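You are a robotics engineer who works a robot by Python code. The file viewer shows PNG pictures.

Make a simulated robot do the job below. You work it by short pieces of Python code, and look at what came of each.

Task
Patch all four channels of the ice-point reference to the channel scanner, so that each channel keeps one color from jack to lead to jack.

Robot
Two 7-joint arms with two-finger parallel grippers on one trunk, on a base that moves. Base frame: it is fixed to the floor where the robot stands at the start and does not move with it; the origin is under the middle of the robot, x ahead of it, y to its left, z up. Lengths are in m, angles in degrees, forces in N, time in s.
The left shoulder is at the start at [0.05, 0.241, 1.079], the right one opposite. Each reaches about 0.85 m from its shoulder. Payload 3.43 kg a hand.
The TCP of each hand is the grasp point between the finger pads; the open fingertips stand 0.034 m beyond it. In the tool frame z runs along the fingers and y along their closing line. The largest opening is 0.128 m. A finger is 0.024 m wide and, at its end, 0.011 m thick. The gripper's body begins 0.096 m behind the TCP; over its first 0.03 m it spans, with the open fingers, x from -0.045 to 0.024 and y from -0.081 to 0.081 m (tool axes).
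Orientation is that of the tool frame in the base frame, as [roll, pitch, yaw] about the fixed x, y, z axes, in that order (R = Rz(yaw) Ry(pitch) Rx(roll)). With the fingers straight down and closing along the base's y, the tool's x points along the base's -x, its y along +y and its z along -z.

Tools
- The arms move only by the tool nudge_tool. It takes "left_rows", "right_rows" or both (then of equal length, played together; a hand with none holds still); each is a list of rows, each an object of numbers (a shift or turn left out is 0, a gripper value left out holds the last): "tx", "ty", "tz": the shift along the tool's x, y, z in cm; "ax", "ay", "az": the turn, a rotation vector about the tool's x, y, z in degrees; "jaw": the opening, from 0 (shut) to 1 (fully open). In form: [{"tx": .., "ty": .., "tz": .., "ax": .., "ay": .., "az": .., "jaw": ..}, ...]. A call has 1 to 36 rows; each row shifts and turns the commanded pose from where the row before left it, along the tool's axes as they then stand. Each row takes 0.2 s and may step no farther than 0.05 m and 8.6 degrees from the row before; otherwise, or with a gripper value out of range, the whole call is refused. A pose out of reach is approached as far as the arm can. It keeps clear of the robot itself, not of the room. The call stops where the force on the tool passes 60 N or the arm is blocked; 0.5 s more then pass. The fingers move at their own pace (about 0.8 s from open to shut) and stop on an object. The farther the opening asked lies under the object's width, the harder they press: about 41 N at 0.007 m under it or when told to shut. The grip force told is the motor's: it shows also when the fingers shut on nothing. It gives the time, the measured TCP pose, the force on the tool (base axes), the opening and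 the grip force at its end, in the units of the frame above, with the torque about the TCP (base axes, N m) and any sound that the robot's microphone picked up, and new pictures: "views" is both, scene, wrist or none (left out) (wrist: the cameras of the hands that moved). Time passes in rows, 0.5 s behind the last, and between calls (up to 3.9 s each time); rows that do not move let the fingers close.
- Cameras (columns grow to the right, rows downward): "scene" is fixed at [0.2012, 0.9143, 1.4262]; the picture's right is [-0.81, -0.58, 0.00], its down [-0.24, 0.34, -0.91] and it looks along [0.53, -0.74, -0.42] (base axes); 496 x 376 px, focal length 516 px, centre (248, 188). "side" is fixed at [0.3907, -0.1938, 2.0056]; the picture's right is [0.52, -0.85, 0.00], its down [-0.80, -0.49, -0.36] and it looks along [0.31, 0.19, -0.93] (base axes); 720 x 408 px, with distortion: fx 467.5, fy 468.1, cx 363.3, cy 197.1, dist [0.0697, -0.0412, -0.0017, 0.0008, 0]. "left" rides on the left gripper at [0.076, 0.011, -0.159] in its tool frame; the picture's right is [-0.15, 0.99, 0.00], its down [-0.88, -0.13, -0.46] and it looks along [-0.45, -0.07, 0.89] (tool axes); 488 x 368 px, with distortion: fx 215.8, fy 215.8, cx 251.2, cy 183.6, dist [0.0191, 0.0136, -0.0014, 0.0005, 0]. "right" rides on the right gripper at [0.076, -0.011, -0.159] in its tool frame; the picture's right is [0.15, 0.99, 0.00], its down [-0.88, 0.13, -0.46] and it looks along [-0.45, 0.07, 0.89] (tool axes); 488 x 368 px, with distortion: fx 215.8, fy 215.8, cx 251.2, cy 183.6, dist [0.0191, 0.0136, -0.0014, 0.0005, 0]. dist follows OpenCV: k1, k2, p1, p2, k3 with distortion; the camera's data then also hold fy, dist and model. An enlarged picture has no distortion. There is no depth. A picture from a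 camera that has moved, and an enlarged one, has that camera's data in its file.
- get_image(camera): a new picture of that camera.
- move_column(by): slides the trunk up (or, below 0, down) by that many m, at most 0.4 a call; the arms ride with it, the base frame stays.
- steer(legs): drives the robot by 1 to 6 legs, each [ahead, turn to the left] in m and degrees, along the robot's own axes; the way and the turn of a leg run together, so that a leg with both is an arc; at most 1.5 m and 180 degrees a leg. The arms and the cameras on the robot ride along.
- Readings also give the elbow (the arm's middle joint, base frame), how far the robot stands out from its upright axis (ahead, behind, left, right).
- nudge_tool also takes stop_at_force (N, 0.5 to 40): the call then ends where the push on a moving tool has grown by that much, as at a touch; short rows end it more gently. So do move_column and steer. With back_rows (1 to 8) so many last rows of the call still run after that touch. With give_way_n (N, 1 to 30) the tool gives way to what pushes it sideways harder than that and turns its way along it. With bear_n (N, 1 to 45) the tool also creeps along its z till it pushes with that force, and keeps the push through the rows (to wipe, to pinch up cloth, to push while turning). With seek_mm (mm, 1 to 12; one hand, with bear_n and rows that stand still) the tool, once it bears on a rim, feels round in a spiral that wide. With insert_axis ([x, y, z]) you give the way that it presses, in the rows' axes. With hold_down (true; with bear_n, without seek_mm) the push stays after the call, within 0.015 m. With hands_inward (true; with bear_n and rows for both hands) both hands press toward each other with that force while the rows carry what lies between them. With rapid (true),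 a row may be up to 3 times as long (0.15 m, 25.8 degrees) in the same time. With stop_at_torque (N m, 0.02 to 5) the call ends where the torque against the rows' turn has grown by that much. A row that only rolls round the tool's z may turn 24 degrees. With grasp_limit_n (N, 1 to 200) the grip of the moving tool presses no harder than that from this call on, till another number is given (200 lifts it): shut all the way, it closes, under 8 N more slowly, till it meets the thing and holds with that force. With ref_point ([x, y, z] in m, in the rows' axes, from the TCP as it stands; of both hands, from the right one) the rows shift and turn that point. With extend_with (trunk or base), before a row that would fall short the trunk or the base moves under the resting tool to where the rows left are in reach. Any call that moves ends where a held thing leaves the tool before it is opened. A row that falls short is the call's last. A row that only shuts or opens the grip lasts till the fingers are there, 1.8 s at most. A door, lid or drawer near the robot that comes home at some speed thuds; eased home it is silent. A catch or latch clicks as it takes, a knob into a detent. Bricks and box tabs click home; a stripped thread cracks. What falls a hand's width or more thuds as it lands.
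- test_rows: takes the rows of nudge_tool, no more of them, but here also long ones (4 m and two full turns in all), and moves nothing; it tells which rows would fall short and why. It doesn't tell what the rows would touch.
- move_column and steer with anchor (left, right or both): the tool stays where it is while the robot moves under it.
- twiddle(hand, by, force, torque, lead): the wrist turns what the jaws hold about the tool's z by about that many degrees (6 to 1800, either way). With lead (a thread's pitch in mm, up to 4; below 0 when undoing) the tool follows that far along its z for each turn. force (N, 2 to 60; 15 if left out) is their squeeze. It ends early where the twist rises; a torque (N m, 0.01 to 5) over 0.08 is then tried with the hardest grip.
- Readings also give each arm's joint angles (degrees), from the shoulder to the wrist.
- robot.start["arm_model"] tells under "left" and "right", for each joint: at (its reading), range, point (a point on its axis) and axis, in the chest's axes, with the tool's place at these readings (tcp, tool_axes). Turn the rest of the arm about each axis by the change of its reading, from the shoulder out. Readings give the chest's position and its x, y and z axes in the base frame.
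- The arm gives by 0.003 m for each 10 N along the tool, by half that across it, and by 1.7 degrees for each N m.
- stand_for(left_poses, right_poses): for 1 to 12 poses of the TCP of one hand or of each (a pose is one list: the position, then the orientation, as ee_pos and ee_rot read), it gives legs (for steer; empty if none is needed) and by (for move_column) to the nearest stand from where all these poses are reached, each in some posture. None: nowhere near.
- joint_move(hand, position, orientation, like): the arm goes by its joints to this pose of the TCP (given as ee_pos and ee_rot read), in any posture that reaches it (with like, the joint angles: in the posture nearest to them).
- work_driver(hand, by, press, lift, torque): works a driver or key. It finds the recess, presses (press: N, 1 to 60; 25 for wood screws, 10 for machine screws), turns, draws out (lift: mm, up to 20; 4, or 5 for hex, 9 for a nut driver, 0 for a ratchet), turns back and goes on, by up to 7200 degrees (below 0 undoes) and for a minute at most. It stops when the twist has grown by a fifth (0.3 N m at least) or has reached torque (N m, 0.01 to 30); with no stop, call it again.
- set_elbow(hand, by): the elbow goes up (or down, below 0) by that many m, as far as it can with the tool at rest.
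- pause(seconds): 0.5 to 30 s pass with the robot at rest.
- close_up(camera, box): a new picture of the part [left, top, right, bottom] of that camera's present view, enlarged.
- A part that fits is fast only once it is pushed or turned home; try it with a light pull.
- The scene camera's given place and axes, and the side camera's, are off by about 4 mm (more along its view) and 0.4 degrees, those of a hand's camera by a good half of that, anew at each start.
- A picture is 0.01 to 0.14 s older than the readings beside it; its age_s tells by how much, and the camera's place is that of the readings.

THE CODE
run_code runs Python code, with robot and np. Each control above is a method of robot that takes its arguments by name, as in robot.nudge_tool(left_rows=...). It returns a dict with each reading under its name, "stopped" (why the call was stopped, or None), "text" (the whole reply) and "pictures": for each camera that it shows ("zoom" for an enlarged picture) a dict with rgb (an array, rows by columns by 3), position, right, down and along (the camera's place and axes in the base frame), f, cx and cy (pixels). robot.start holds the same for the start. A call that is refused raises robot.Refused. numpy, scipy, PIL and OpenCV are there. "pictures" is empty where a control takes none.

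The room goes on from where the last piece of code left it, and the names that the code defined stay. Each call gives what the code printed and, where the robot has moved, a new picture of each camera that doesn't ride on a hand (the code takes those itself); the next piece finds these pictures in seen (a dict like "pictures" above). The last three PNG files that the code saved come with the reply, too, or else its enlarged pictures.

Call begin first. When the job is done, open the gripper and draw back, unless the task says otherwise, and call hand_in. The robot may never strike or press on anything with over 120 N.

Request:
begin()

```text
The code runs in /workdir/runs/start0.
time: 0.0
left_ee_pos: [0.3359, 0.1616, 1.2101]
left_ee_rot: [180.0, 0.1, 179.9]
left_ft_force: [-0.4, -0.4, -0.3]
left_moment: [0.03, -0.02, 0.02]
left_grip_width: 0.1281
left_gripper_force: 0.0
left_joint angles: [146.4, 32.5, -96.3, 86.5, 138.5, -115.2, 62.7]
left_elbow: [0.2004, 0.3909, 1.3034]
right_ee_pos: [0.2709, -0.1406, 1.1766]
right_ee_rot: [179.9, 0.1, 180.0]
right_ft_force: [0.6, 0.0, -1.1]
right_moment: [0.0, 0.0, 0.02]
right_grip_width: 0.128
right_gripper_force: 0.0
right_joint angles: [-16.4, 146.7, 68.3, 102.5, -27.8, 101.6, -116.4]
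right_elbow: [0.1328, -0.3943, 1.3337]
trunk travel left (down, up): [-0.25, 0.151]
robot x, y, heading: [-0.0008, -0.001, 0.2]
stands out: [0.382, 0.28, 0.456, 0.464]
chest position: [0.0016, 0.0001, 1.0782]
chest axes: [[1.0, 0.0, 0.0], [0.0, 1.0, 0.0], [0.0, 0.0, 1.0]]
at 0 s; pictures: scene, side
```

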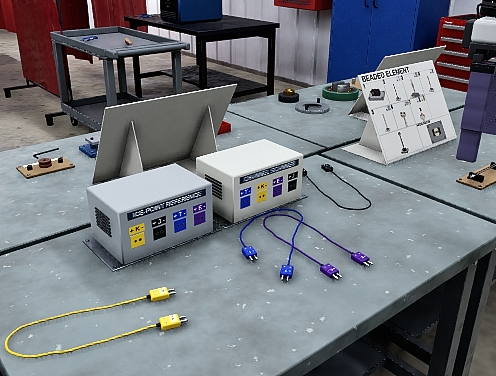

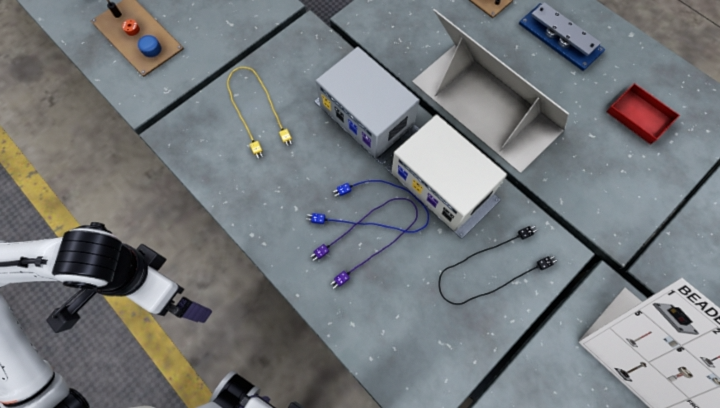

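```python
from PIL import Image
import cv2, json
print(robot.start.keys())
print(robot.start['arm_model'])
def save(p,name,scale=1):
    im=Image.fromarray(p['rgb'].astype(np.uint8))
    if scale!=1: im=im.resize((int(im.width*scale),int(im.height*scale)),Image.LANCZOS)
    im.save(name)
r=robot.close_up(camera='scene',box=[80,160,230,275]); z1=r['pictures']['zoom']; save(z1,'a.png')
print({k:(v if k!='rgb' else v.shape) for k,v in z1.items()})
r=robot.close_up(camera='scene',box=[190,130,320,230]); z2=r['pictures']['zoom']; save(z2,'b.png')
r=robot.close_up(camera='scene',box=[230,200,390,300]); z3=r['pictures']['zoom']; save(z3,'c.png')
print(r['text'])
```

```text
dict_keys(['stopped', 'text', 'time', 'left_ee_pos', 'left_ee_rot', 'left_ft_force', 'left_moment', 'left_grip_width', 'left_gripper_force', 'left_joint angles', 'left_elbow', 'right_ee_pos', 'right_ee_rot', 'right_ft_force', 'right_moment', 'right_grip_width', 'right_gripper_force', 'right_joint angles', 'right_elbow', 'trunk travel left (down, up)', 'robot x, y, heading', 'stands out', 'chest position', 'chest axes', 'pictures', 'arm_model'])
{'left': {'at': [146.37, 32.47, -96.33, 86.49, 138.49, -115.17, 62.7], 'range': [[-66.0, 170.0], [-23.0, 147.0], [-147.0, 147.0], [2.0, 144.0], [-164.0, 164.0], [-115.0, 115.0], [-172.0, 172.0]], 'point': [[0.05, 0.1767, 0.0], [0.05, 0.2411, 0.0], [0.0935, 0.2911, 0.0653], [0.2026, 0.3908, 0.2254], [0.2513, 0.3253, 0.2798], [0.336, 0.1613, 0.3666], [0.336, 0.1613, 0.3116]], 'axis': [[0.0, -1.0, 0.0], [-0.8326, 0.0, 0.5539], [-0.4673, -0.5368, -0.7024], [0.7947, 0.0931, -0.5998], [-0.4152, 0.8041, -0.4254], [-0.8885, -0.4588, 0.0], [0.0, 0.0001, 1.0]], 'slides': [False, False, False, False, False, False, False], 'tcp': [0.336, 0.1613, 0.1306], 'tool_axes': [[-1.0, -0.0002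, 0.0], [-0.0002, 1.0, -0.0001], [0.0, -0.0001, -1.0]]}, 'right': {'at': [-16.44, 146.67, 68.3, 102.53, -27.84, 101.63, -116.42], 'range': [[-66.0, 170.0], [-23.0, 147.0], [-147.0, 147.0], [2.0, 144.0], [-164.0, 164.0], [-115.0, 115.0], [-172.0, 172.0]], 'point': [[0.05, -0.1768, 0.0], [0.05, -0.2412, 0.0], [0.072, -0.2922, 0.0745], [0.1333, -0.3959, 0.2561], [0.1819, -0.3191, 0.2928], [0.2708, -0.1402, 0.334], [0.2708, -0.1402, 0.279]], 'axis': [[0.0, -1.0, 0.0], [-0.9591, 0.0, 0.283], [0.2364, -0.5494, 0.8014], [-0.8337, 0.3089, 0.4578], [0.4359, 0.8771, 0.2019], [-0.8955, 0.445, 0.0004], [-0.0002, 0.0004, -1.0]], 'slides': [False, False, False, False, False, False, False], 'tcp': [0.2708, -0.1401, 0.098], 'tool_axes': [[-1.0, 0.0001, 0.0002], [0.0001, 1.0, 0.0004], [-0.0002, 0.0004, -1.0]]}}
{'position': array([0.2012, 0.9143, 1.4262]), 'right': array([-0.8116, -0.5842,  0.    ]), 'down': array([-0.2436,  0.3384, -0.9089]), 'along': array([ 0.531 , -0.7377, -0.417 ]), 'f': 1688.8, 'cx': 552.1, 'cy': 91.5, 'age_s': 0.124, 'rgb': (376, 496, 3)}
3.10 times; it has an f, cx and cy of its own
at 0 s; pictures: a.png, b.png, c.png
```

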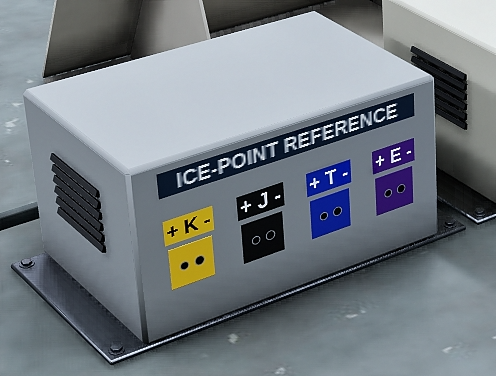

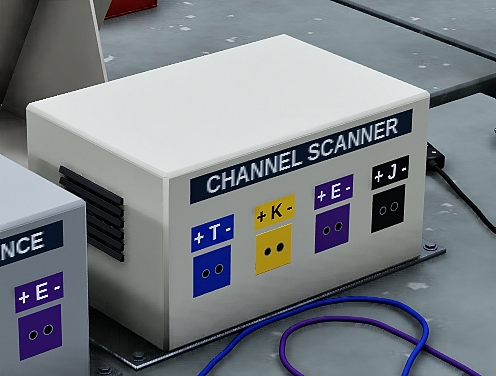

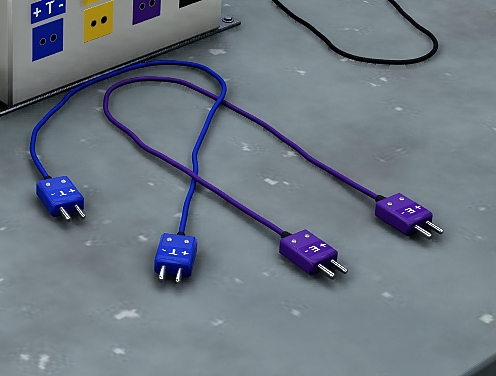

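```python
r=robot.close_up(camera='scene',box=[120,270,205,340]); save(r['pictures']['zoom'],'a.png',1.6)
r=robot.close_up(camera='side',box=[290,170,440,300]); save(r['pictures']['zoom'],'b.png',1.4)
r=robot.close_up(camera='side',box=[430,200,580,310]); save(r['pictures']['zoom'],'c.png',1.4)
print({k:(v if k!='rgb' else v.shape) for k,v in robot.start['pictures']['side'].items()})
```

```text
{'position': array([ 0.3907, -0.1938,  2.0056]), 'right': array([ 0.5204, -0.8539,  0.    ]), 'down': array([-0.797 , -0.4856, -0.3592]), 'along': array([ 0.3067,  0.1869, -0.9333]), 'f': 467.5, 'cx': 363.3, 'cy': 197.1, 'fy': 468.1, 'dist': array([ 0.0697, -0.0412, -0.0017,  0.0008,  0.    ]), 'model': 'radial', 'age_s': 0.101, 'rgb': (408, 720, 3)}
at 0 s; pictures: a.png, b.png, c.png
```

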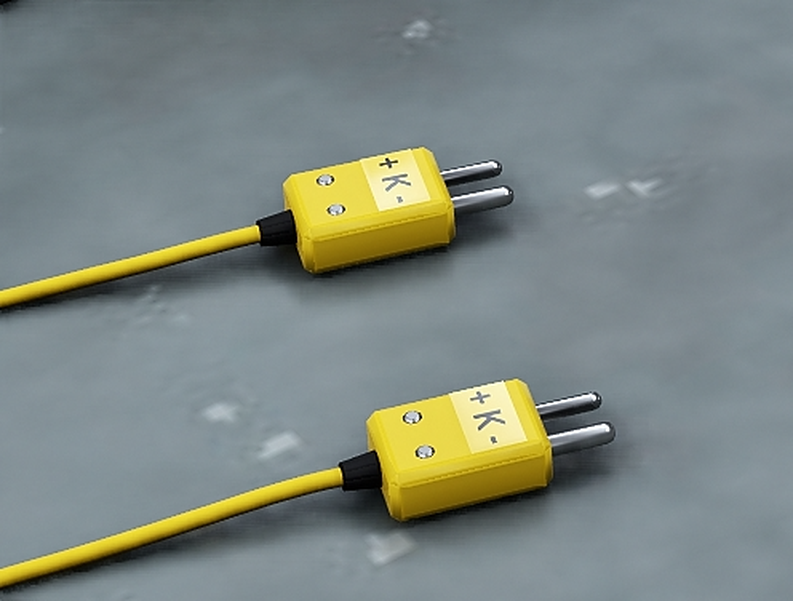

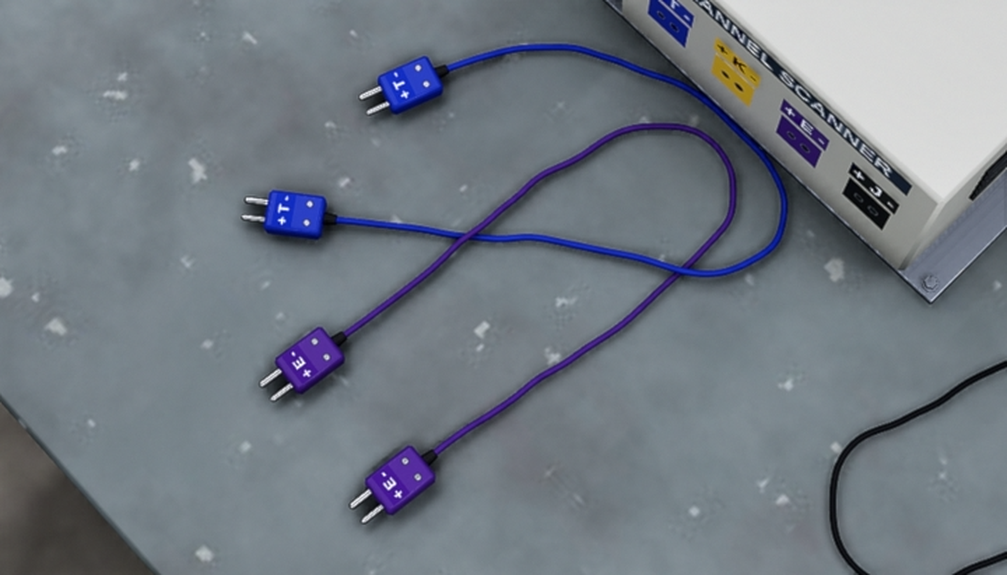

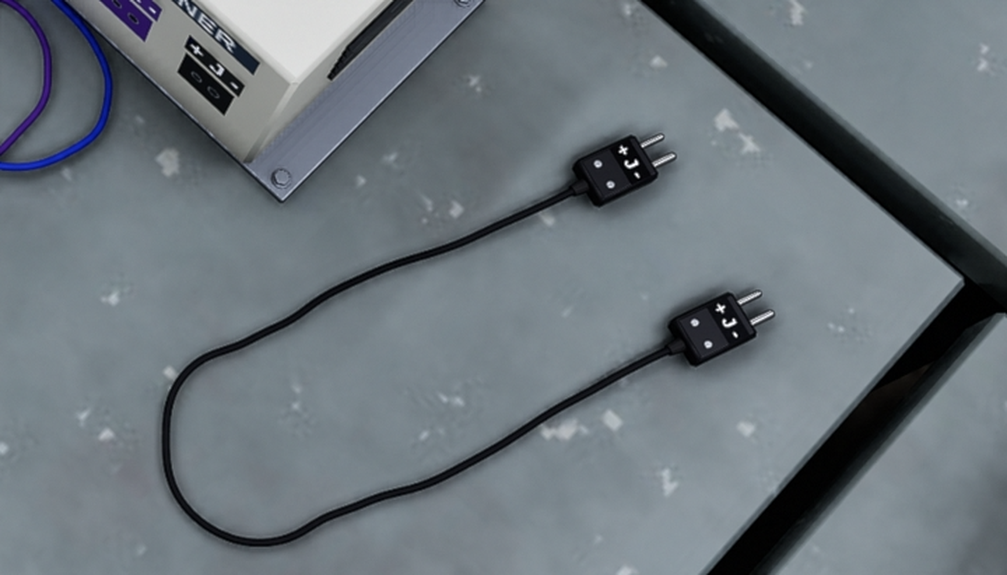

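```python
r=robot.get_image(camera='left'); save(r['pictures']['left'],'a.png',1.6)
print({k:(v if k!='rgb' else v.shape) for k,v in r['pictures']['left'].items()})
r=robot.get_image(camera='right'); save(r['pictures']['right'],'b.png',1.6)
print(r['text'])
```

```text
{'position': array([0.2589, 0.1735, 1.3696]), 'right': array([1.464e-01, 9.892e-01, 2.000e-04]), 'down': array([ 0.8796, -0.1302,  0.4575]), 'along': array([ 0.4525, -0.0669, -0.8892]), 'f': 215.8, 'cx': 251.2, 'cy': 183.6, 'fy': 215.8, 'dist': array([ 0.0191,  0.0136, -0.0014,  0.0005,  0.    ]), 'model': 'radial', 'age_s': 0.031, 'rgb': (368, 488, 3)}
taken
at 0 s; pictures: a.png, b.png
```

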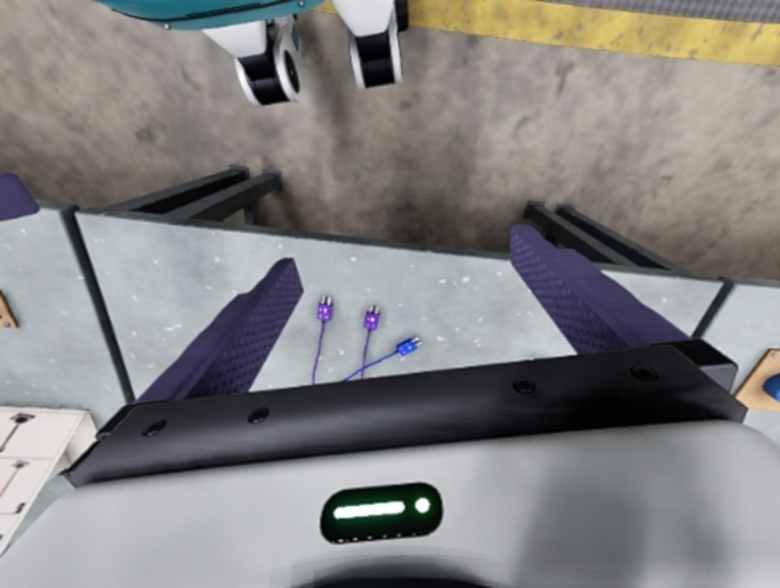

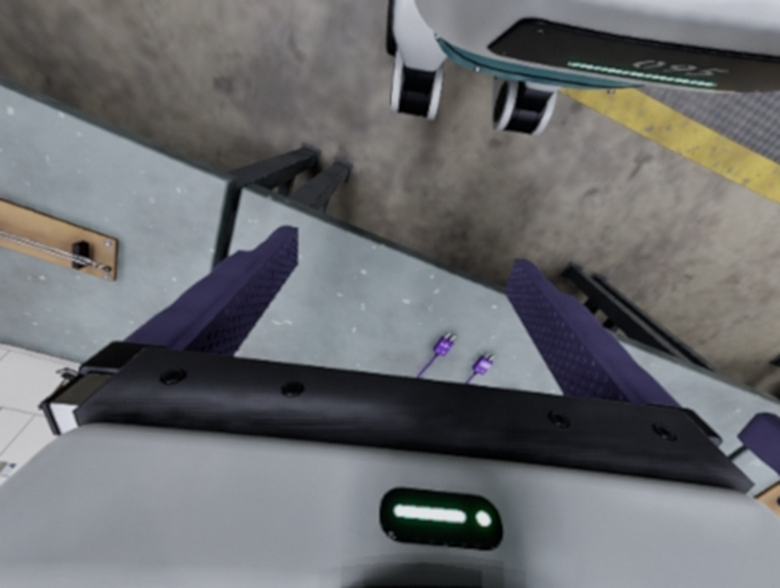

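```python
from scipy.spatial.transform import Rotation as Rot
np.set_printoptions(precision=4,suppress=True,linewidth=160)
def camR(p): return np.array([p['right'],p['down'],p['along']],float).T
def ray(p,u,v):
    fx=p['f']; fy=p.get('fy',fx)
    if 'dist' in p and p['dist'] is not None:
        K=np.array([[fx,0,p['cx']],[0,fy,p['cy']],[0,0,1.]])
        x,y=cv2.undistortPoints(np.array([[[u,v]]],float),K,np.array(p['dist'],float))[0,0]
    else: x,y=(u-p['cx'])/fx,(v-p['cy'])/fy
    d=camR(p)@np.array([x,y,1.]); return np.array(p['position'],float),d/np.linalg.norm(d)
def proj(p,X):
    X=np.atleast_2d(np.array(X,float)); c=(X-p['position'])@camR(p)
    fx=p['f']; fy=p.get('fy',fx)
    K=np.array([[fx,0,p['cx']],[0,fy,p['cy']],[0,0,1.]])
    d=np.array(p['dist'],float) if p.get('dist') is not None else np.zeros(5)
    return cv2.projectPoints(c,np.zeros(3),np.zeros(3),K,d)[0][:,0]
def tri(obs):
    A=np.zeros((3,3));b=np.zeros(3);rs=[]
    for p,u,v in obs:
        o,d=ray(p,u,v);M=np.eye(3)-np.outer(d,d);A+=M;b+=M@o;rs.append((o,M))
    X=np.linalg.solve(A,b); return X,[round(float(np.linalg.norm(M@(X-o))),4) for o,M in rs]
def onz(p,u,v,z):
    o,d=ray(p,u,v); return o+d*(z-o[2])/d[2]
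def onplane(p,u,v,P,n):
    o,d=ray(p,u,v); return o+d*np.dot(P-o,n)/np.dot(d,n)
S=robot.start['pictures']['scene']; D=robot.start['pictures']['side']
for n,a,b in [('Y1',(159,293),(285,135)),('Y2',(170,321),(255,147)),('B1',(249,252),(343,189)),('B2',(286,270),(317,218)),('P1',(329,269),(321,252)),('P2',(360,257),(341,278)),('K1',(327,167),(546,262)),
  ('iceK',(138,240),(327,104)),('iceE',(199,218),(367,140)),('scT',(245,202),(403,174)),('scJ',(292,185),(449,215)),('icetop FL',(120,215),(317,80)),('sctop FR',(303,155),(464,214))]:
    print(n,tri([(S,*a),(D,*b)]))
r=robot.close_up(camera='side',box=[300,40,520,250]); zs=r['pictures']['zoom']; save(zs,'a.png',2)
print(zs['rgb'].shape)
```

```text
Y1 (array([0.83  , 0.3368, 0.8145]), [0.0022, 0.0022])
Y2 (array([0.7535, 0.3866, 0.8152]), [0.0018, 0.0018])
B1 (array([0.7769, 0.1065, 0.812 ]), [0.0027, 0.0027])
B2 (array([0.6696, 0.1211, 0.8136]), [0.0033, 0.0033])
P1 (array([0.5984, 0.0613, 0.8113]), [0.0042, 0.0042])
P2 (array([ 0.5664, -0.0206,  0.8117]), [0.0027, 0.0027])
K1 (array([ 0.8761, -0.449 ,  0.8099]), [0.0008, 0.0008])
iceK (array([0.9551, 0.2705, 0.8608]), [0.001, 0.001])
iceE (array([0.9169, 0.1149, 0.8593]), [0.0006, 0.0006])
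scT (array([ 0.8813, -0.0197,  0.8571]), [0.0013, 0.0013])
scJ (array([ 0.8421, -0.1788,  0.856 ]), [0.0005, 0.0005])
icetop FL (array([0.9662, 0.3035, 0.9332]), [0.0009, 0.0009])
sctop FR (array([ 0.8311, -0.2096,  0.9352]), [0.0004, 0.0004])
(411, 720, 3)
at 0 s; pictures: a.png
```

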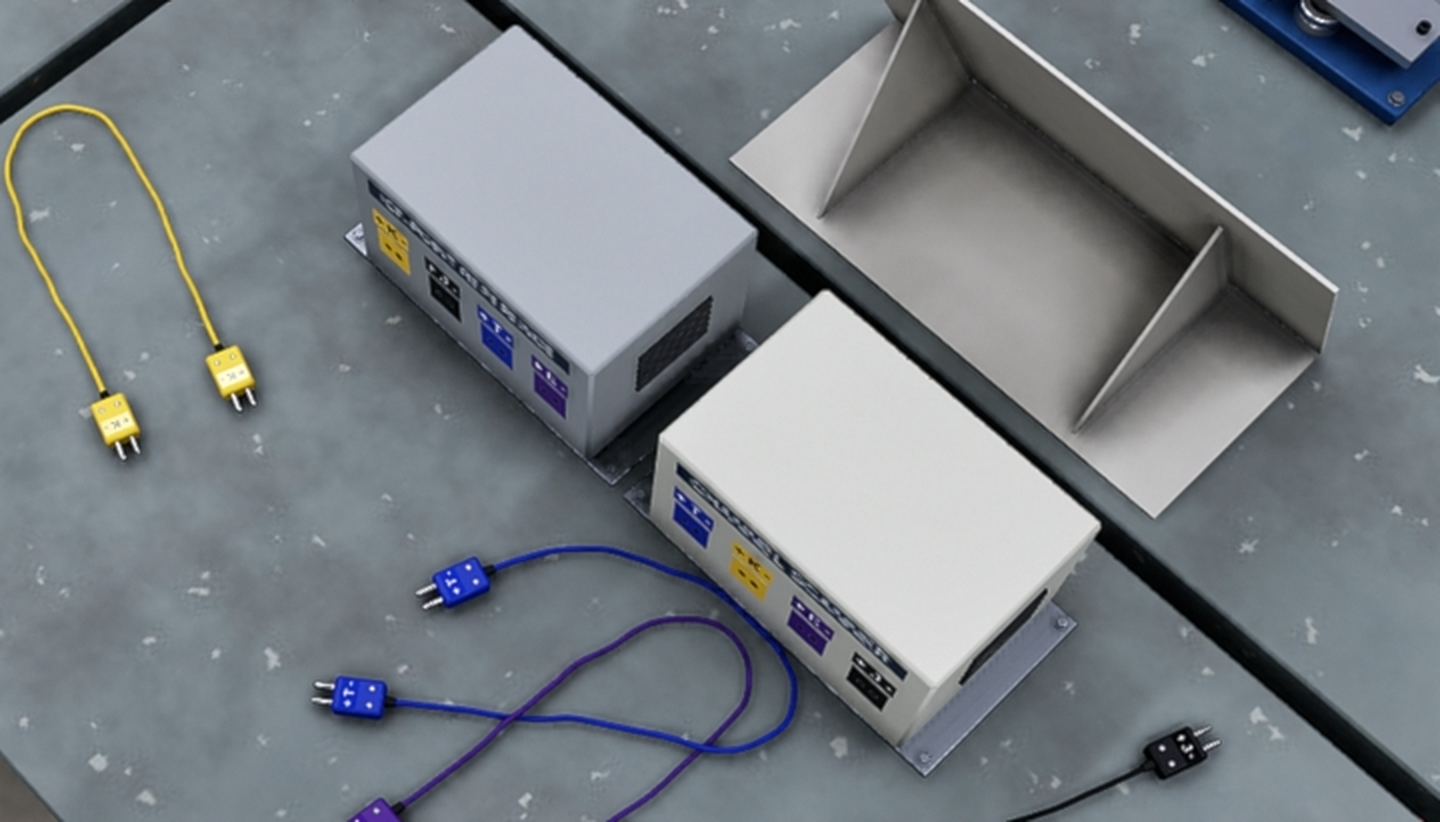

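```python
TH=np.radians(-13.8)
def setframe(th,O):
    global TH,eu,ev,O0
    TH=th; eu=np.array([np.cos(th),np.sin(th),0]); ev=np.array([-np.sin(th),np.cos(th),0]); O0=np.array(O,float)
setframe(TH,[0.899,0.048,0])
ez=np.array([0,0,1.])
def W(u,v,z): return O0+u*eu+v*ev+z*ez
def U(X):
    d=np.array(X)-O0; return np.array([d@eu,d@ev,d[2]])
def topmap(p,z,ur=(-0.6,0.25),vr=(-0.7,0.7),ppm=900,grid=0.1,name='map.png'):
    H=int((ur[1]-ur[0])*ppm);Wd=int((vr[1]-vr[0])*ppm)
    vv,uu=np.meshgrid(vr[1]-np.arange(Wd)/ppm,ur[1]-np.arange(H)/ppm)
    X=O0+uu[...,None]*eu+vv[...,None]*ev+z*ez
    c=(X-p['position'])@camR(p)
    x=c[...,0]/c[...,2];y=c[...,1]/c[...,2]
    if p.get('dist') is not None:
        k1,k2,p1,p2,k3=p['dist'];r2=x*x+y*y;f=1+k1*r2+k2*r2*r2+k3*r2**3
        x,y=x*f+2*p1*x*y+p2*(r2+2*x*x),y*f+p1*(r2+2*y*y)+2*p2*x*y
    mx=(p['f']*x+p['cx']).astype(np.float32);my=(p.get('fy',p['f'])*y+p['cy']).astype(np.float32)
    mx[c[...,2]<=0]=-1
    im=cv2.remap(p['rgb'].astype(np.uint8),mx,my,cv2.INTER_CUBIC)
    if grid:
        for u in np.arange(np.ceil(ur[0]/grid),ur[1]/grid)*grid:
            r=int(round((ur[1]-u)*ppm)); cv2.putText(im,'%.2f'%u,(2,r-2),0,0.4,(255,0,0),1)
            for v in np.arange(np.ceil(vr[0]/grid),vr[1]/grid)*grid:
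                cv2.drawMarker(im,(int(round((vr[1]-v)*ppm)),r),(255,0,0),cv2.MARKER_CROSS,6,1)
        for v in np.arange(np.ceil(vr[0]/grid),vr[1]/grid)*grid:
            cv2.putText(im,'%.2f'%v,(int((vr[1]-v)*ppm)-14,12),0,0.4,(255,0,0),1)
    if name: Image.fromarray(im).save(name)
    return im
topmap(D,0.805,name='a.png')
print(U([0,0,0]))
r=robot.close_up(camera='side',box=[110,230,230,340]); save(r['pictures']['zoom'],'b.png',1.2)
r=robot.close_up(camera='scene',box=[260,180,496,376]); save(r['pictures']['zoom'],'c.png',1.6)
```

```text
[-0.8616 -0.2611  0.    ]
at 0 s; pictures: a.png, b.png, c.png
```

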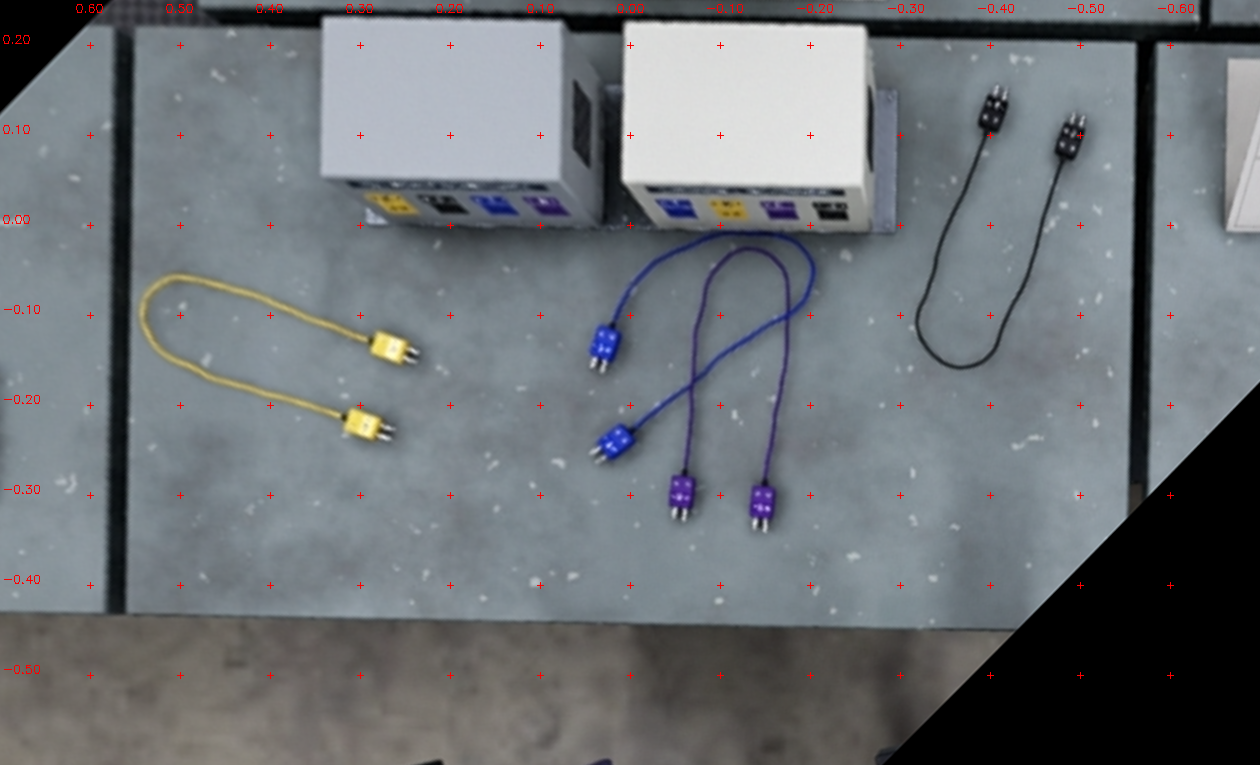

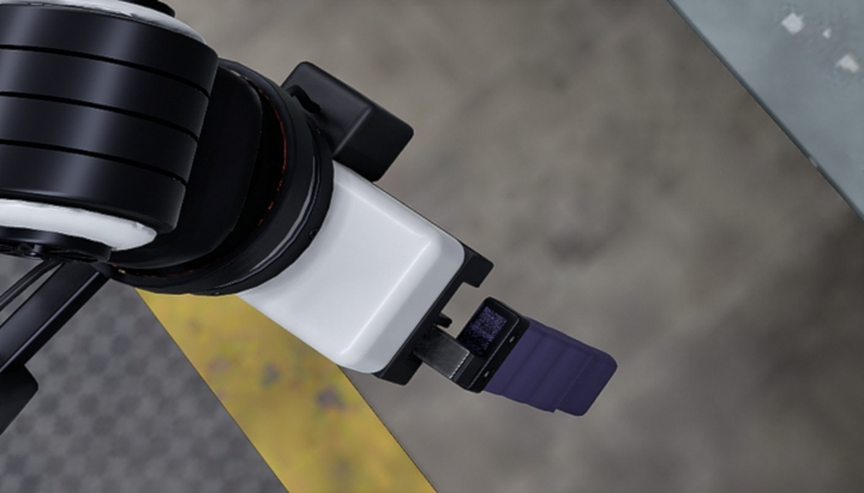

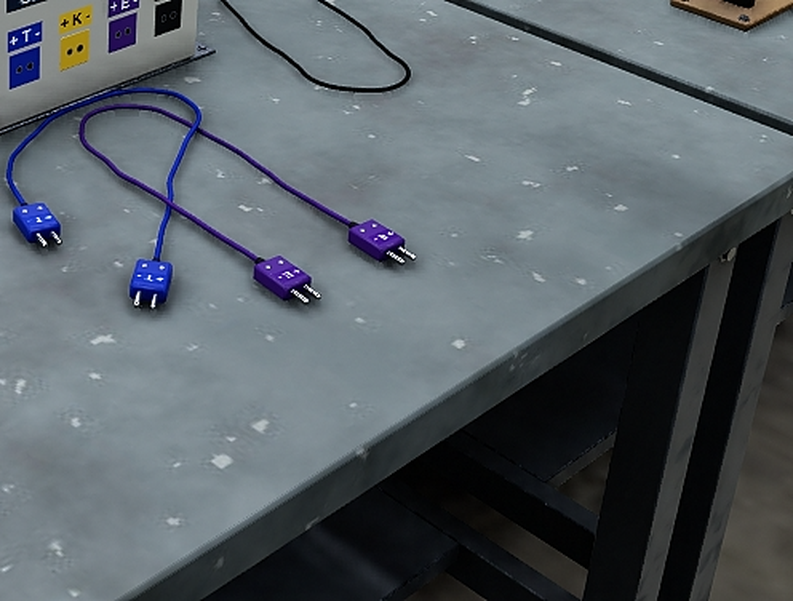

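```python
from scipy.optimize import least_squares
AM=robot.start['arm_model']
def fk(h,q,allpts=False):
    m=AM[h];R=np.eye(3);t=np.zeros(3);pts=[]
    for i in range(7):
        a=np.array(m['axis'][i]);a=a/np.linalg.norm(a);p=np.array(m['point'][i])
        pts.append(R@p+t)
        Ri=Rot.from_rotvec(a*np.radians(q[i]-m['at'][i])).as_matrix()
        t=t+R@(p-Ri@p);R=R@Ri
    P=R@np.array(m['tcp'])+t;Rt=R@np.array(m['tool_axes']).T
    return (P,Rt,pts) if allpts else (P,Rt)
def ik(h,P,R,q0,w=1e-3):
    rg=np.array(AM[h]['range']);q0=np.clip(q0,rg[:,0]+1.01,rg[:,1]-1.01)
    def f(q):
        p,r=fk(h,q);return np.r_[(p-P)*10,Rot.from_matrix(R.T@r).as_rotvec()*2,(q-q0)*w*0.1]
    s=least_squares(f,q0,bounds=(rg[:,0]+1,rg[:,1]-1),x_scale=50,max_nfev=60)
    p,r=fk(h,s.x);return s.x,np.linalg.norm(p-P),np.degrees(Rot.from_matrix(R.T@r).magnitude())
def Rgrip(yaw,tilt):
    # yaw: heading of pins (deg, base frame), tilt: fingers lean toward the pins
    y=np.radians(yaw);t=np.radians(tilt);f=np.array([np.cos(y),np.sin(y),0])
    z=f*np.sin(t)-ez*np.cos(t);yy=np.array([-np.sin(y),np.cos(y),0]);return np.array([np.cross(yy,z),yy,z]).T
def rpy(R): return Rot.from_matrix(R).as_euler('xyz',degrees=True)
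def Rm(e): return Rot.from_euler('xyz',e,degrees=True).as_matrix()
print(rpy(Rgrip(0,0)),rpy(Rgrip(0,30)))
for h in ['left','right']:
    P,R,pts=fk(h,AM[h]['at'],True);print(np.array(pts));print(np.linalg.norm(pts[3]-pts[1]),np.linalg.norm(pts[5]-pts[3]))
    P,R,pts=fk(h,[0]*7,True);print('zero',np.array(pts),P,R)
def rows_to(P0,R0,P1,R1,step=0.04,ang=7.5,n=None,jaw=None):
    rv=Rot.from_matrix(R0.T@R1).as_rotvec()
    N=n or max(1,int(np.ceil(np.linalg.norm(P1-P0)/step)),int(np.ceil(np.degrees(np.linalg.norm(rv))/ang)))
    rows=[];R=R0.copy();dR=Rot.from_rotvec(rv/N).as_matrix();a=np.degrees(rv/N)
    for i in range(N):
        d=R.T@(P1-P0)/N*100
        r=dict(tx=float(d[0]),ty=float(d[1]),tz=float(d[2]),ax=float(a[0]),ay=float(a[1]),az=float(a[2]))
        if jaw is not None: r['jaw']=float(jaw)
        rows.append(r);R=R@dR
    return rows
for tilt in [0,20,30,45]:
    print(tilt,robot.stand_for(left_poses=[list(W(-0.02,v,0.858)-0.028*Rgrip(-14.5,tilt)[:,2])+list(rpy(Rgrip(-14.5,tilt))) for v in [0.23,0.07]],right_poses=[list(W(-0.02,v,0.858)-0.028*Rgrip(-14.5,tilt)[:,2])+list(rpy(Rgrip(-14.5,tilt))) for v in [-0.23,-0.07]])['text'])
```

```text
[180.   0. 180.] [180.  30. 180.]
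[[0.05   0.1767 0.    ]
 [0.05   0.2411 0.    ]
 [0.0935 0.2911 0.0653]
 [0.2026 0.3908 0.2254]
 [0.2513 0.3253 0.2798]
 [0.336  0.1613 0.3666]
 [0.336  0.1613 0.3116]]
0.31064772653280437 0.30067133218848785
zero [[ 0.05    0.1767  0.    ]
 [ 0.05    0.2411  0.    ]
 [ 0.0499  0.2412 -0.093 ]
 [ 0.0699  0.2412 -0.31  ]
 [ 0.0499  0.2412 -0.406 ]
 [ 0.05    0.2413 -0.61  ]
 [ 0.05    0.2413 -0.665 ]] [ 0.0499  0.2413 -0.846 ] [[-1.      0.0001 -0.0001]
 [ 0.0001  1.      0.    ]
 [ 0.0001  0.     -1.    ]]
[[ 0.05   -0.1768  0.    ]
 [ 0.05   -0.2412  0.    ]
 [ 0.072  -0.2922  0.0745]
 [ 0.1333 -0.3959  0.2561]
 [ 0.1819 -0.3191  0.2928]
 [ 0.2708 -0.1402  0.334 ]
 [ 0.2708 -0.1402  0.279 ]]
0.31057718847333265 0.3005946606312228
zero [[ 0.05   -0.1768  0.    ]
 [ 0.05   -0.2412  0.    ]
 [ 0.05   -0.2413 -0.0929]
 [ 0.07   -0.2413 -0.3099]
 [ 0.05   -0.2413 -0.4059]
 [ 0.05   -0.2413 -0.6099]
 [ 0.05   -0.2412 -0.6649]] [ 0.05   -0.2412 -0.8459] [[-1.      0.      0.0001]
 [ 0.      1.      0.0002]
 [-0.0001  0.0002 -1.    ]]
0 legs: [[0.0, 38.7], [0.4802, 0.0], [0.0, -53.7]]
by: 0.0
20 legs: [[0.0, 26.6], [0.3354, 0.0], [0.0, -41.6]]
by: 0.0
30 legs: [[0.0, 14.0], [0.3092, 0.0], [0.0, -29.0]]
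by: 0.0
45 legs: [[0.0, 18.4], [0.2372, 0.0], [0.0, -18.4]]
by: 0.0
at 0 s; pictures: scene, side
```

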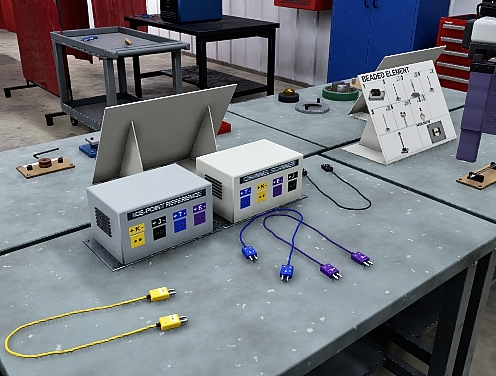

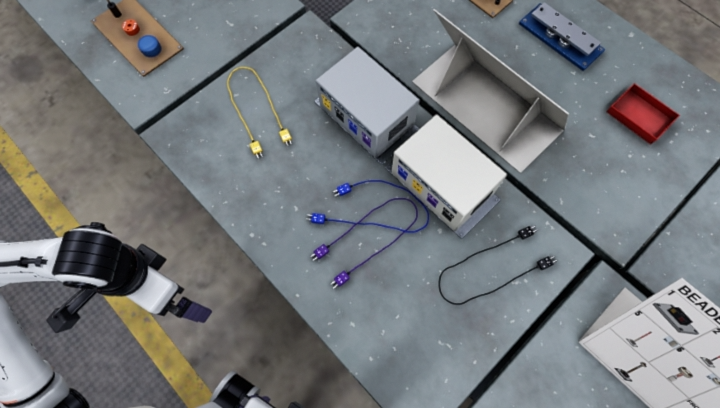

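```python
last=dict(robot.start)
def upd(r):
    global last
    for k,v in r.items():
        if k not in('pictures',): last[k]=v
    return r
def pose(h): return np.array(last[h+'_ee_pos'],float),Rm(last[h+'_ee_rot'])
def brief(h,r=None):
    r=r or last
    P,R=pose(h)
    print(h,'t',last['time'],'P',P,'U',U(P),'rpy',last[h+'_ee_rot'],'F',last[h+'_ft_force'],'M',last[h+'_moment'],'w',last[h+'_grip_width'],last[h+'_gripper_force'],'q',last[h+'_joint angles'],'STOP:%s'%r['stopped'] if r.get('stopped') else '')
def nudge(h,rows,**k):
    r=upd(robot.nudge_tool(**{h+'_rows':rows},**k));return r
def goto(h,P1,R1=None,step=0.03,ang=7,jaw=None,quiet=False,**k):
    P0,R0=pose(h)
    if R1 is None:R1=R0
    rows=rows_to(P0,R0,np.array(P1,float),R1,step,ang,jaw=jaw)
    for i in range(0,len(rows),36):
        r=nudge(h,rows[i:i+36],**k)
        if r['stopped']:break
    if not quiet: brief(h,r)
    return r
def test(h,P1,R1):
    P0,R0=pose(h);rows=rows_to(P0,R0,np.array(P1,float),R1,0.05,8)
    return robot.test_rows(**{h+'_rows':rows[:36]})['text']
def shot(c,name=None,s=1.6):
    p=robot.get_image(camera=c)['pictures'][c]
    if name: save(p,name,s)
    return p
def zoom(c,box,name=None,s=1.6):
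    p=robot.close_up(camera=c,box=[float(b) for b in box])['pictures']['zoom']
    if name: save(p,name,s)
    return p
print(test('right',[0.36,-0.22,1.03],Rgrip(20,-40)))
r=goto('right',[0.36,-0.22,1.03],Rgrip(20,-40));print(r['text'])
pb=shot('right','a.png',2)
```

```text
right hand would fall short: row 5, 6 (row 5: joint 2, 6 at its end (1 is at the shoulder); short by 0.017 m and 4.0 degrees; another posture of the arm reaches the last pose; with extend_with the robot looks for a place from which the rows are in reach)
right t 1.7 P [ 0.3373 -0.2016  1.0629] U [-0.4859 -0.3764  1.0629] rpy [-178.4, -30.5, -165.8] F [-0.1, -0.1, 1.2] M [0.02, 0.0, -0.02] w 0.128 0.0 q [-48.3, 147.0, 66.6, 92.7, -37.1, 115.1, -137.8] 
time: 1.7
left_ee_pos: [0.3358, 0.1617, 1.2102]
left_ee_rot: [180.0, 0.1, 179.9]
left_ft_force: [-0.2, 0.3, 0.7]
left_moment: [0.0, -0.02, 0.01]
left_grip_width: 0.1281
left_gripper_force: 0.0
left_joint angles: [146.4, 32.5, -96.3, 86.5, 138.5, -115.2, 62.7]
left_elbow: [0.2035, 0.3928, 1.3064]
right_ee_pos: [0.3373, -0.2016, 1.0629]
right_ee_rot: [-178.4, -30.5, -165.8]
right_ft_force: [-0.1, -0.1, 1.2]
right_moment: [0.02, 0.0, -0.02]
right_grip_width: 0.128
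right_gripper_force: 0.0
right_joint angles: [-48.3, 147.0, 66.6, 92.7, -37.1, 115.1, -137.8]
right_elbow: [0.2577, -0.3955, 1.2534]
right hand out of reach, approached as far as the arm can: row 6 (row 6: joint 2, 6 at its end (1 is at the shoulder); short by 0.017 m and 4.0 degrees)
right joints allow a turn about the tool's z of: [310.0, -30.0]
trunk travel left (down, up): [-0.25, 0.151]
robot x, y, heading: [-0.0008, -0.001, 0.2]
stands out: [0.509, 0.28, 0.456, 0.466]
chest position: [0.0015, 0.0002, 1.0782]
chest axes: [[1.0, 0.0, 0.0001], [0.0, 1.0, 0.0], [-0.0001, 0.0, 1.0]]
at 2 s; pictures: scene, side, a.png
```

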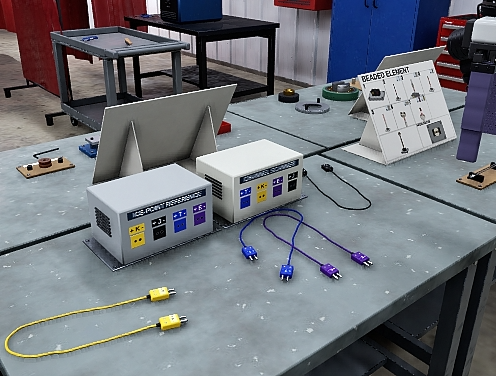

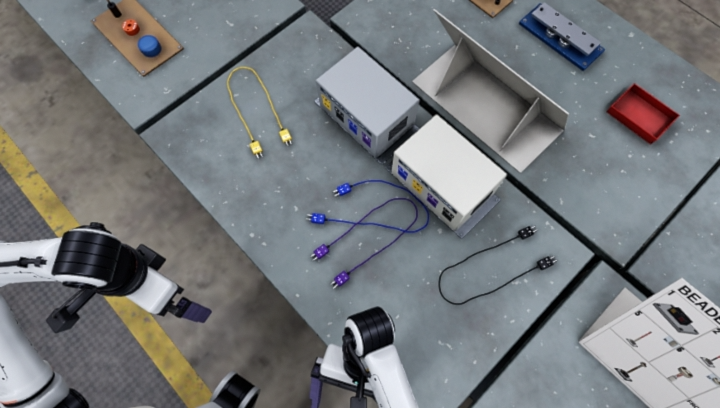

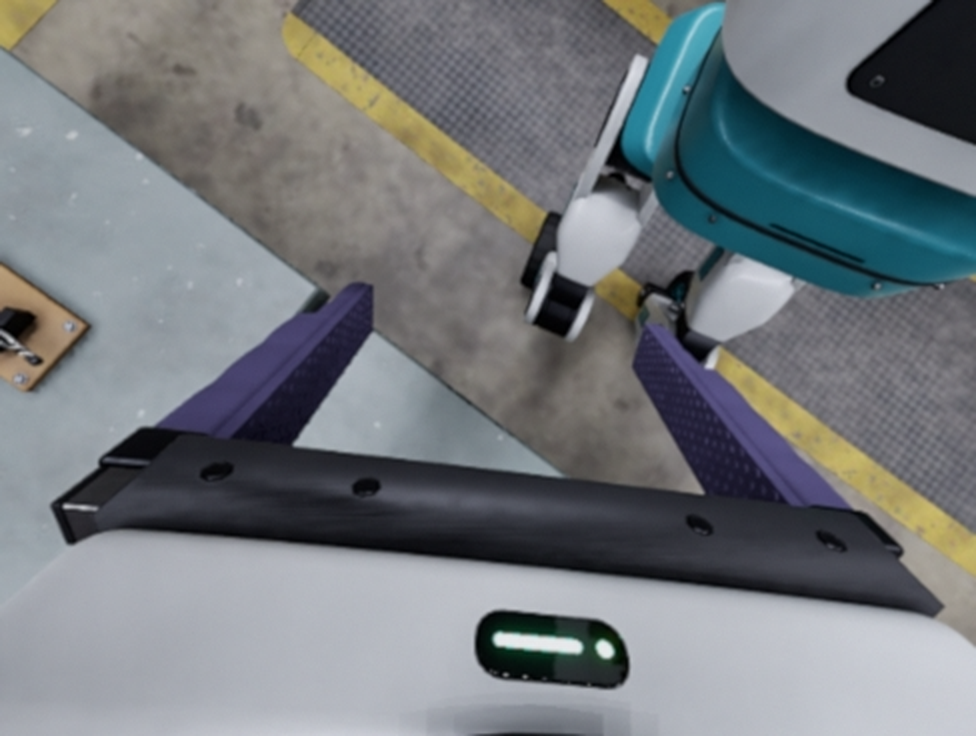

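```python
pl=shot('left','a.png',2)
for a,b in [((713/2,217/2),(168/1.6,23/1.6)),((877/2,286/2),(302/1.6,3/1.6)),((560/2,310/2),(268/1.6,80/1.6))]:
    print(tri([(pb,*a),(pl,*b)]))
for z in [0.7,0.8,0.9]:
    print(z,onz(pb,800/2,275/2,z),onz(pb,690/2,228/2,z),onz(pb,860/2,170/2,z+0.1))
```

```text
(array([ 0.1335, -0.0748,  0.8733]), [0.0011, 0.0011])
(array([0.1364, 0.0796, 0.8759]), [0.0009, 0.0009])
(array([ 0.1464, -0.1245,  0.4168]), [0.0013, 0.0013])
0.7 [0.0548 0.1196 0.7   ] [ 0.0531 -0.0359  0.7   ] [-0.0198  0.0779  0.8   ]
0.8 [0.1101 0.0594 0.8   ] [ 0.1087 -0.0674  0.8   ] [0.065  0.0135 0.9   ]
0.9 [ 0.1654 -0.0008  0.9   ] [ 0.1644 -0.0988  0.9   ] [ 0.1497 -0.0509  1.    ]
at 2 s; pictures: a.png
```

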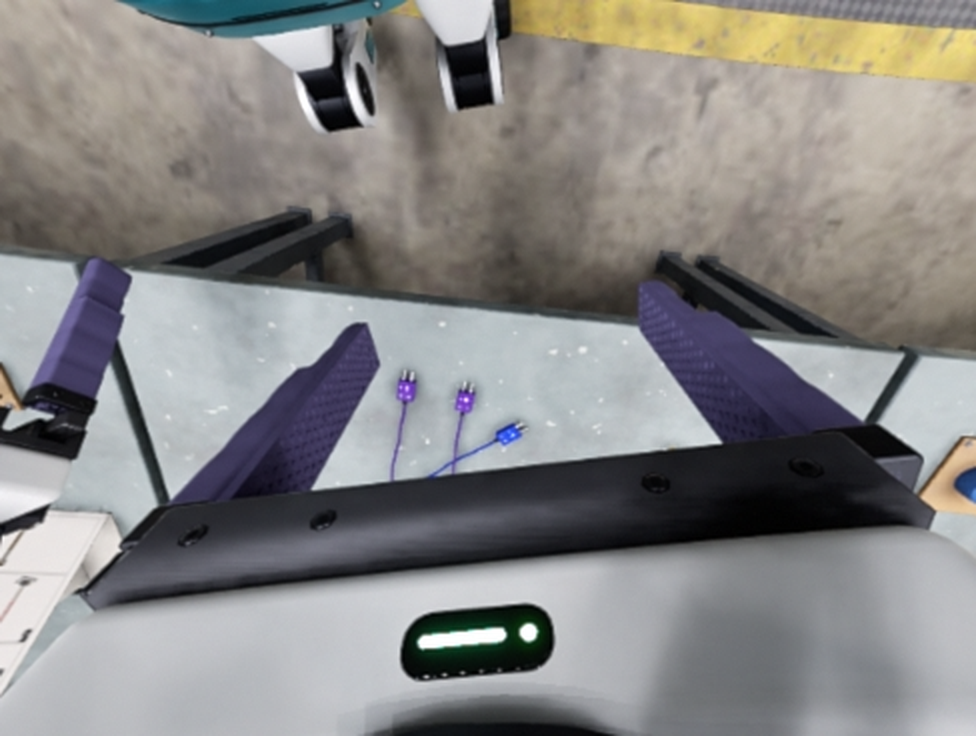

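```python
setframe(np.radians(-14.8),[0.899,0.048,0])
goto('right',[0.34,-0.22,1.08],Rgrip(0,10))
goto('left',[0.36,0.22,1.08],Rgrip(0,10))
A=W(-0.78,-0.04,0);x,y,hd=last['robot x, y, heading']
a=np.degrees(np.arctan2(A[1]-y,A[0]-x));d=np.hypot(A[0]-x,A[1]-y)
print(A,a,d)
r=upd(robot.steer(legs=[[0,a-hd],[d,0],[0,-14.8-a]]));print(r['text'])
print(U([*last['robot x, y, heading'][:2],0]))
```

```text
right t 3.6 P [ 0.3405 -0.2184  1.0819] U [-0.4719 -0.4002  1.0819] rpy [179.4, 10.1, 179.9] F [0.9, 0.4, 0.1] M [-0.02, 0.01, -0.05] w 0.128 0.2 q [-29.9, 126.8, 70.2, 119.3, -54.4, 94.6, -117.4] 
left t 5.1 P [0.3602 0.2189 1.0806] U [-0.5646  0.0276  1.0806] rpy [179.9, 9.8, -179.9] F [0.3, 0.3, -0.6] M [0.02, -0.06, 0.02] w 0.1281 0.2 q [139.6, 52.5, -100.5, 115.9, 120.9, -98.9, 63.5] 
[0.1347 0.2086 0.    ] 57.12314580798893 0.24954151941233346
time: 12.3
left_ee_pos: [0.5399, 0.3207, 1.0791]
left_ee_rot: [-179.9, 9.8, 164.9]
left_ft_force: [0.5, -0.6, -0.6]
left_moment: [-0.01, 0.0, 0.0]
left_grip_width: 0.1281
left_gripper_force: 0.0
left_joint angles: [139.4, 52.5, -100.4, 115.9, 120.9, -98.8, 63.5]
left_elbow: [0.4353, 0.618, 1.2329]
right_ee_pos: [0.4075, -0.0969, 1.0815]
right_ee_rot: [179.7, 10.1, 165.3]
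right_ft_force: [0.3, 0.6, 0.0]
right_moment: [0.01, 0.01, -0.01]
right_grip_width: 0.128
right_gripper_force: 0.0
right_joint angles: [-29.8, 127.0, 70.1, 119.2, -54.4, 94.7, -117.8]
right_elbow: [0.1635, -0.2979, 1.2521]
trunk travel left (down, up): [-0.25, 0.151]
robot x, y, heading: [0.1374, 0.2009, -14.7]
stands out: [0.388, 0.28, 0.538, 0.544]
chest position: [0.1351, 0.2042, 1.0792]
chest axes: [[0.9663, -0.2575, 0.0], [0.2575, 0.9663, 0.0002], [-0.0001, -0.0001, 1.0]]
[-0.7754 -0.0467  0.    ]
at 12 s; pictures: scene, side
```

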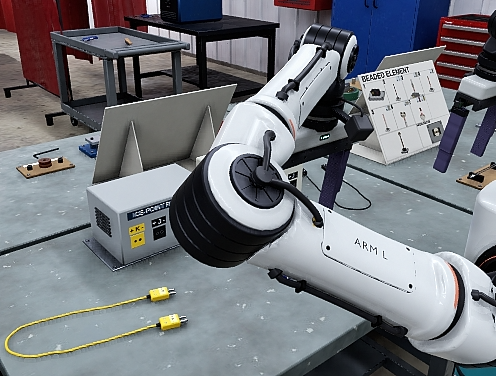

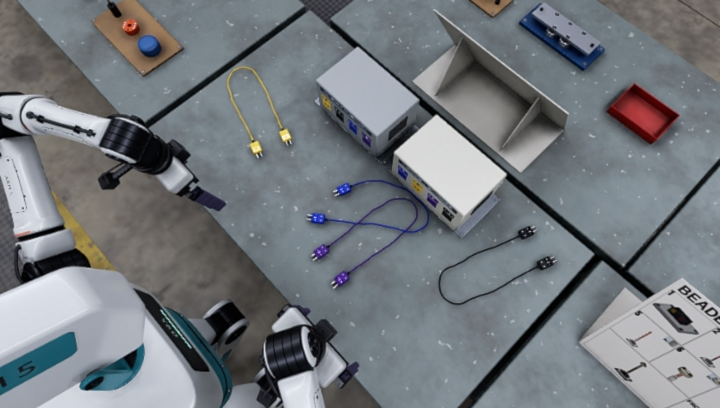

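```python
pl=shot('left','a.png',2);pr=shot('right','b.png',2)
D1=seen['side']
print(U(onz(D1,140,133,0.8)),U(onz(D1,260,268,0.8)),U(onz(D1,380,405,0.8)))
```

```text
[-0.4352  0.5574  0.8   ] [-0.439   0.0147  0.8   ] [-0.4409 -0.4314  0.8   ]
at 12 s; pictures: a.png, b.png
```

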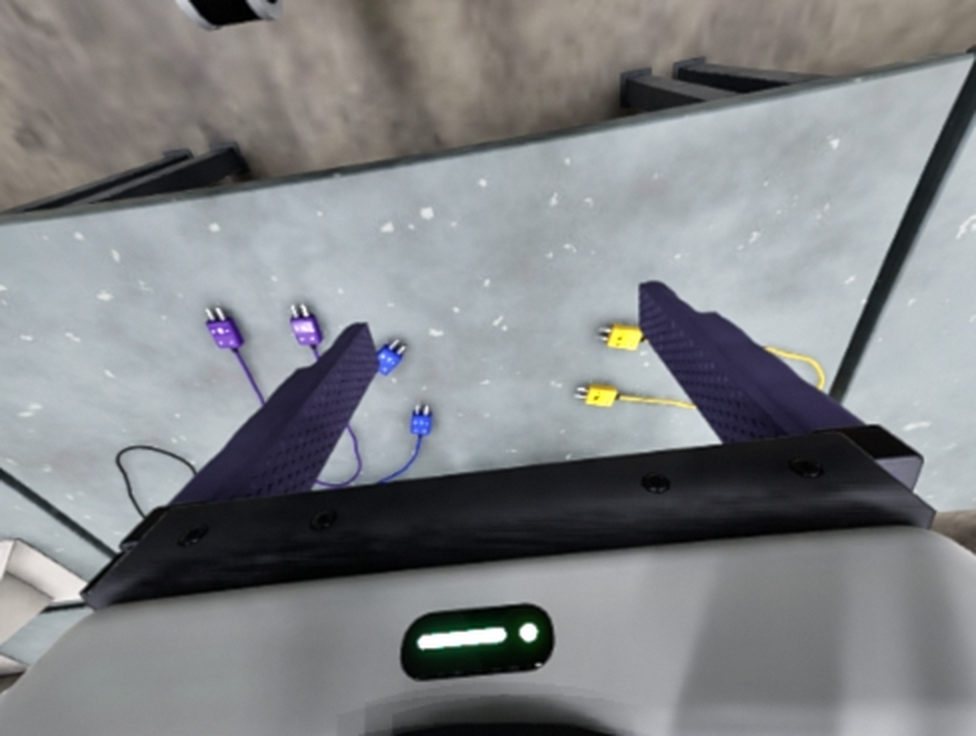

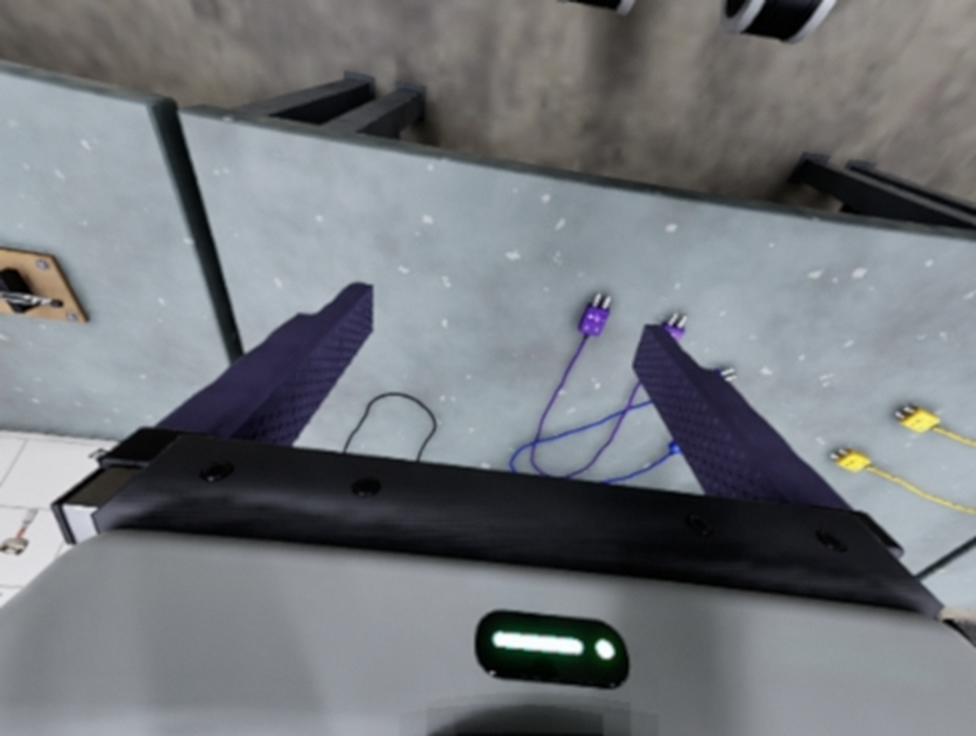

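```python
for a,b in [((427,213),(671,228)),((386,222),None),((104,296),(514,256)),((213,228),(559,225)),((433,333),(762,343))]:
    if b: 
        X,e=tri([(pl,a[0]/2,a[1]/2),(pr,b[0]/2,b[1]/2)]);print(U(X),e)
print(U(onz(pl,400/2,165/2,0.8)),U(onz(pr,600/2,183/2,0.8)))
r=upd(robot.steer(legs=[[0.135,0]]));print(r['text'])
print(U([*last['robot x, y, heading'][:2],0]))
```

```text
[-0.3109  0.0394  0.462 ] [0.0065, 0.0065]
[-0.3654 -0.249   0.7999] [0.0003, 0.0003]
[-0.3745 -0.1901  0.6749] [0.0113, 0.0113]
[-0.2753  0.0729  0.7818] [0.0164, 0.0164]
[-0.4447  0.0906  0.8   ] [-0.4468 -0.1822  0.8   ]
time: 13.8
left_ee_pos: [0.6674, 0.2884, 1.0791]
left_ee_rot: [-180.0, 9.8, 165.2]
left_ft_force: [0.5, 1.3, -0.1]
left_moment: [0.02, 0.03, -0.02]
left_grip_width: 0.1281
left_gripper_force: 0.0
left_joint angles: [139.5, 52.5, -100.3, 116.0, 120.9, -98.8, 63.5]
left_elbow: [0.5614, 0.5793, 1.2318]
right_ee_pos: [0.5373, -0.1305, 1.0824]
right_ee_rot: [179.7, 10.1, 165.5]
right_ft_force: [0.1, -0.8, 0.9]
right_moment: [0.0, 0.02, -0.01]
right_grip_width: 0.128
right_gripper_force: 0.1
right_joint angles: [-29.8, 127.0, 70.1, 119.2, -54.4, 94.7, -117.7]
right_elbow: [0.2946, -0.3308, 1.2518]
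trunk travel left (down, up): [-0.25, 0.151]
robot x, y, heading: [0.2636, 0.1662, -14.7]
stands out: [0.388, 0.28, 0.539, 0.543]
chest position: [0.2638, 0.1689, 1.0783]
chest axes: [[0.9671, -0.2543, -0.0004], [0.2543, 0.9671, 0.0], [0.0004, -0.0001, 1.0]]
[-0.6445 -0.048   0.    ]
at 14 s; pictures: scene, side
```

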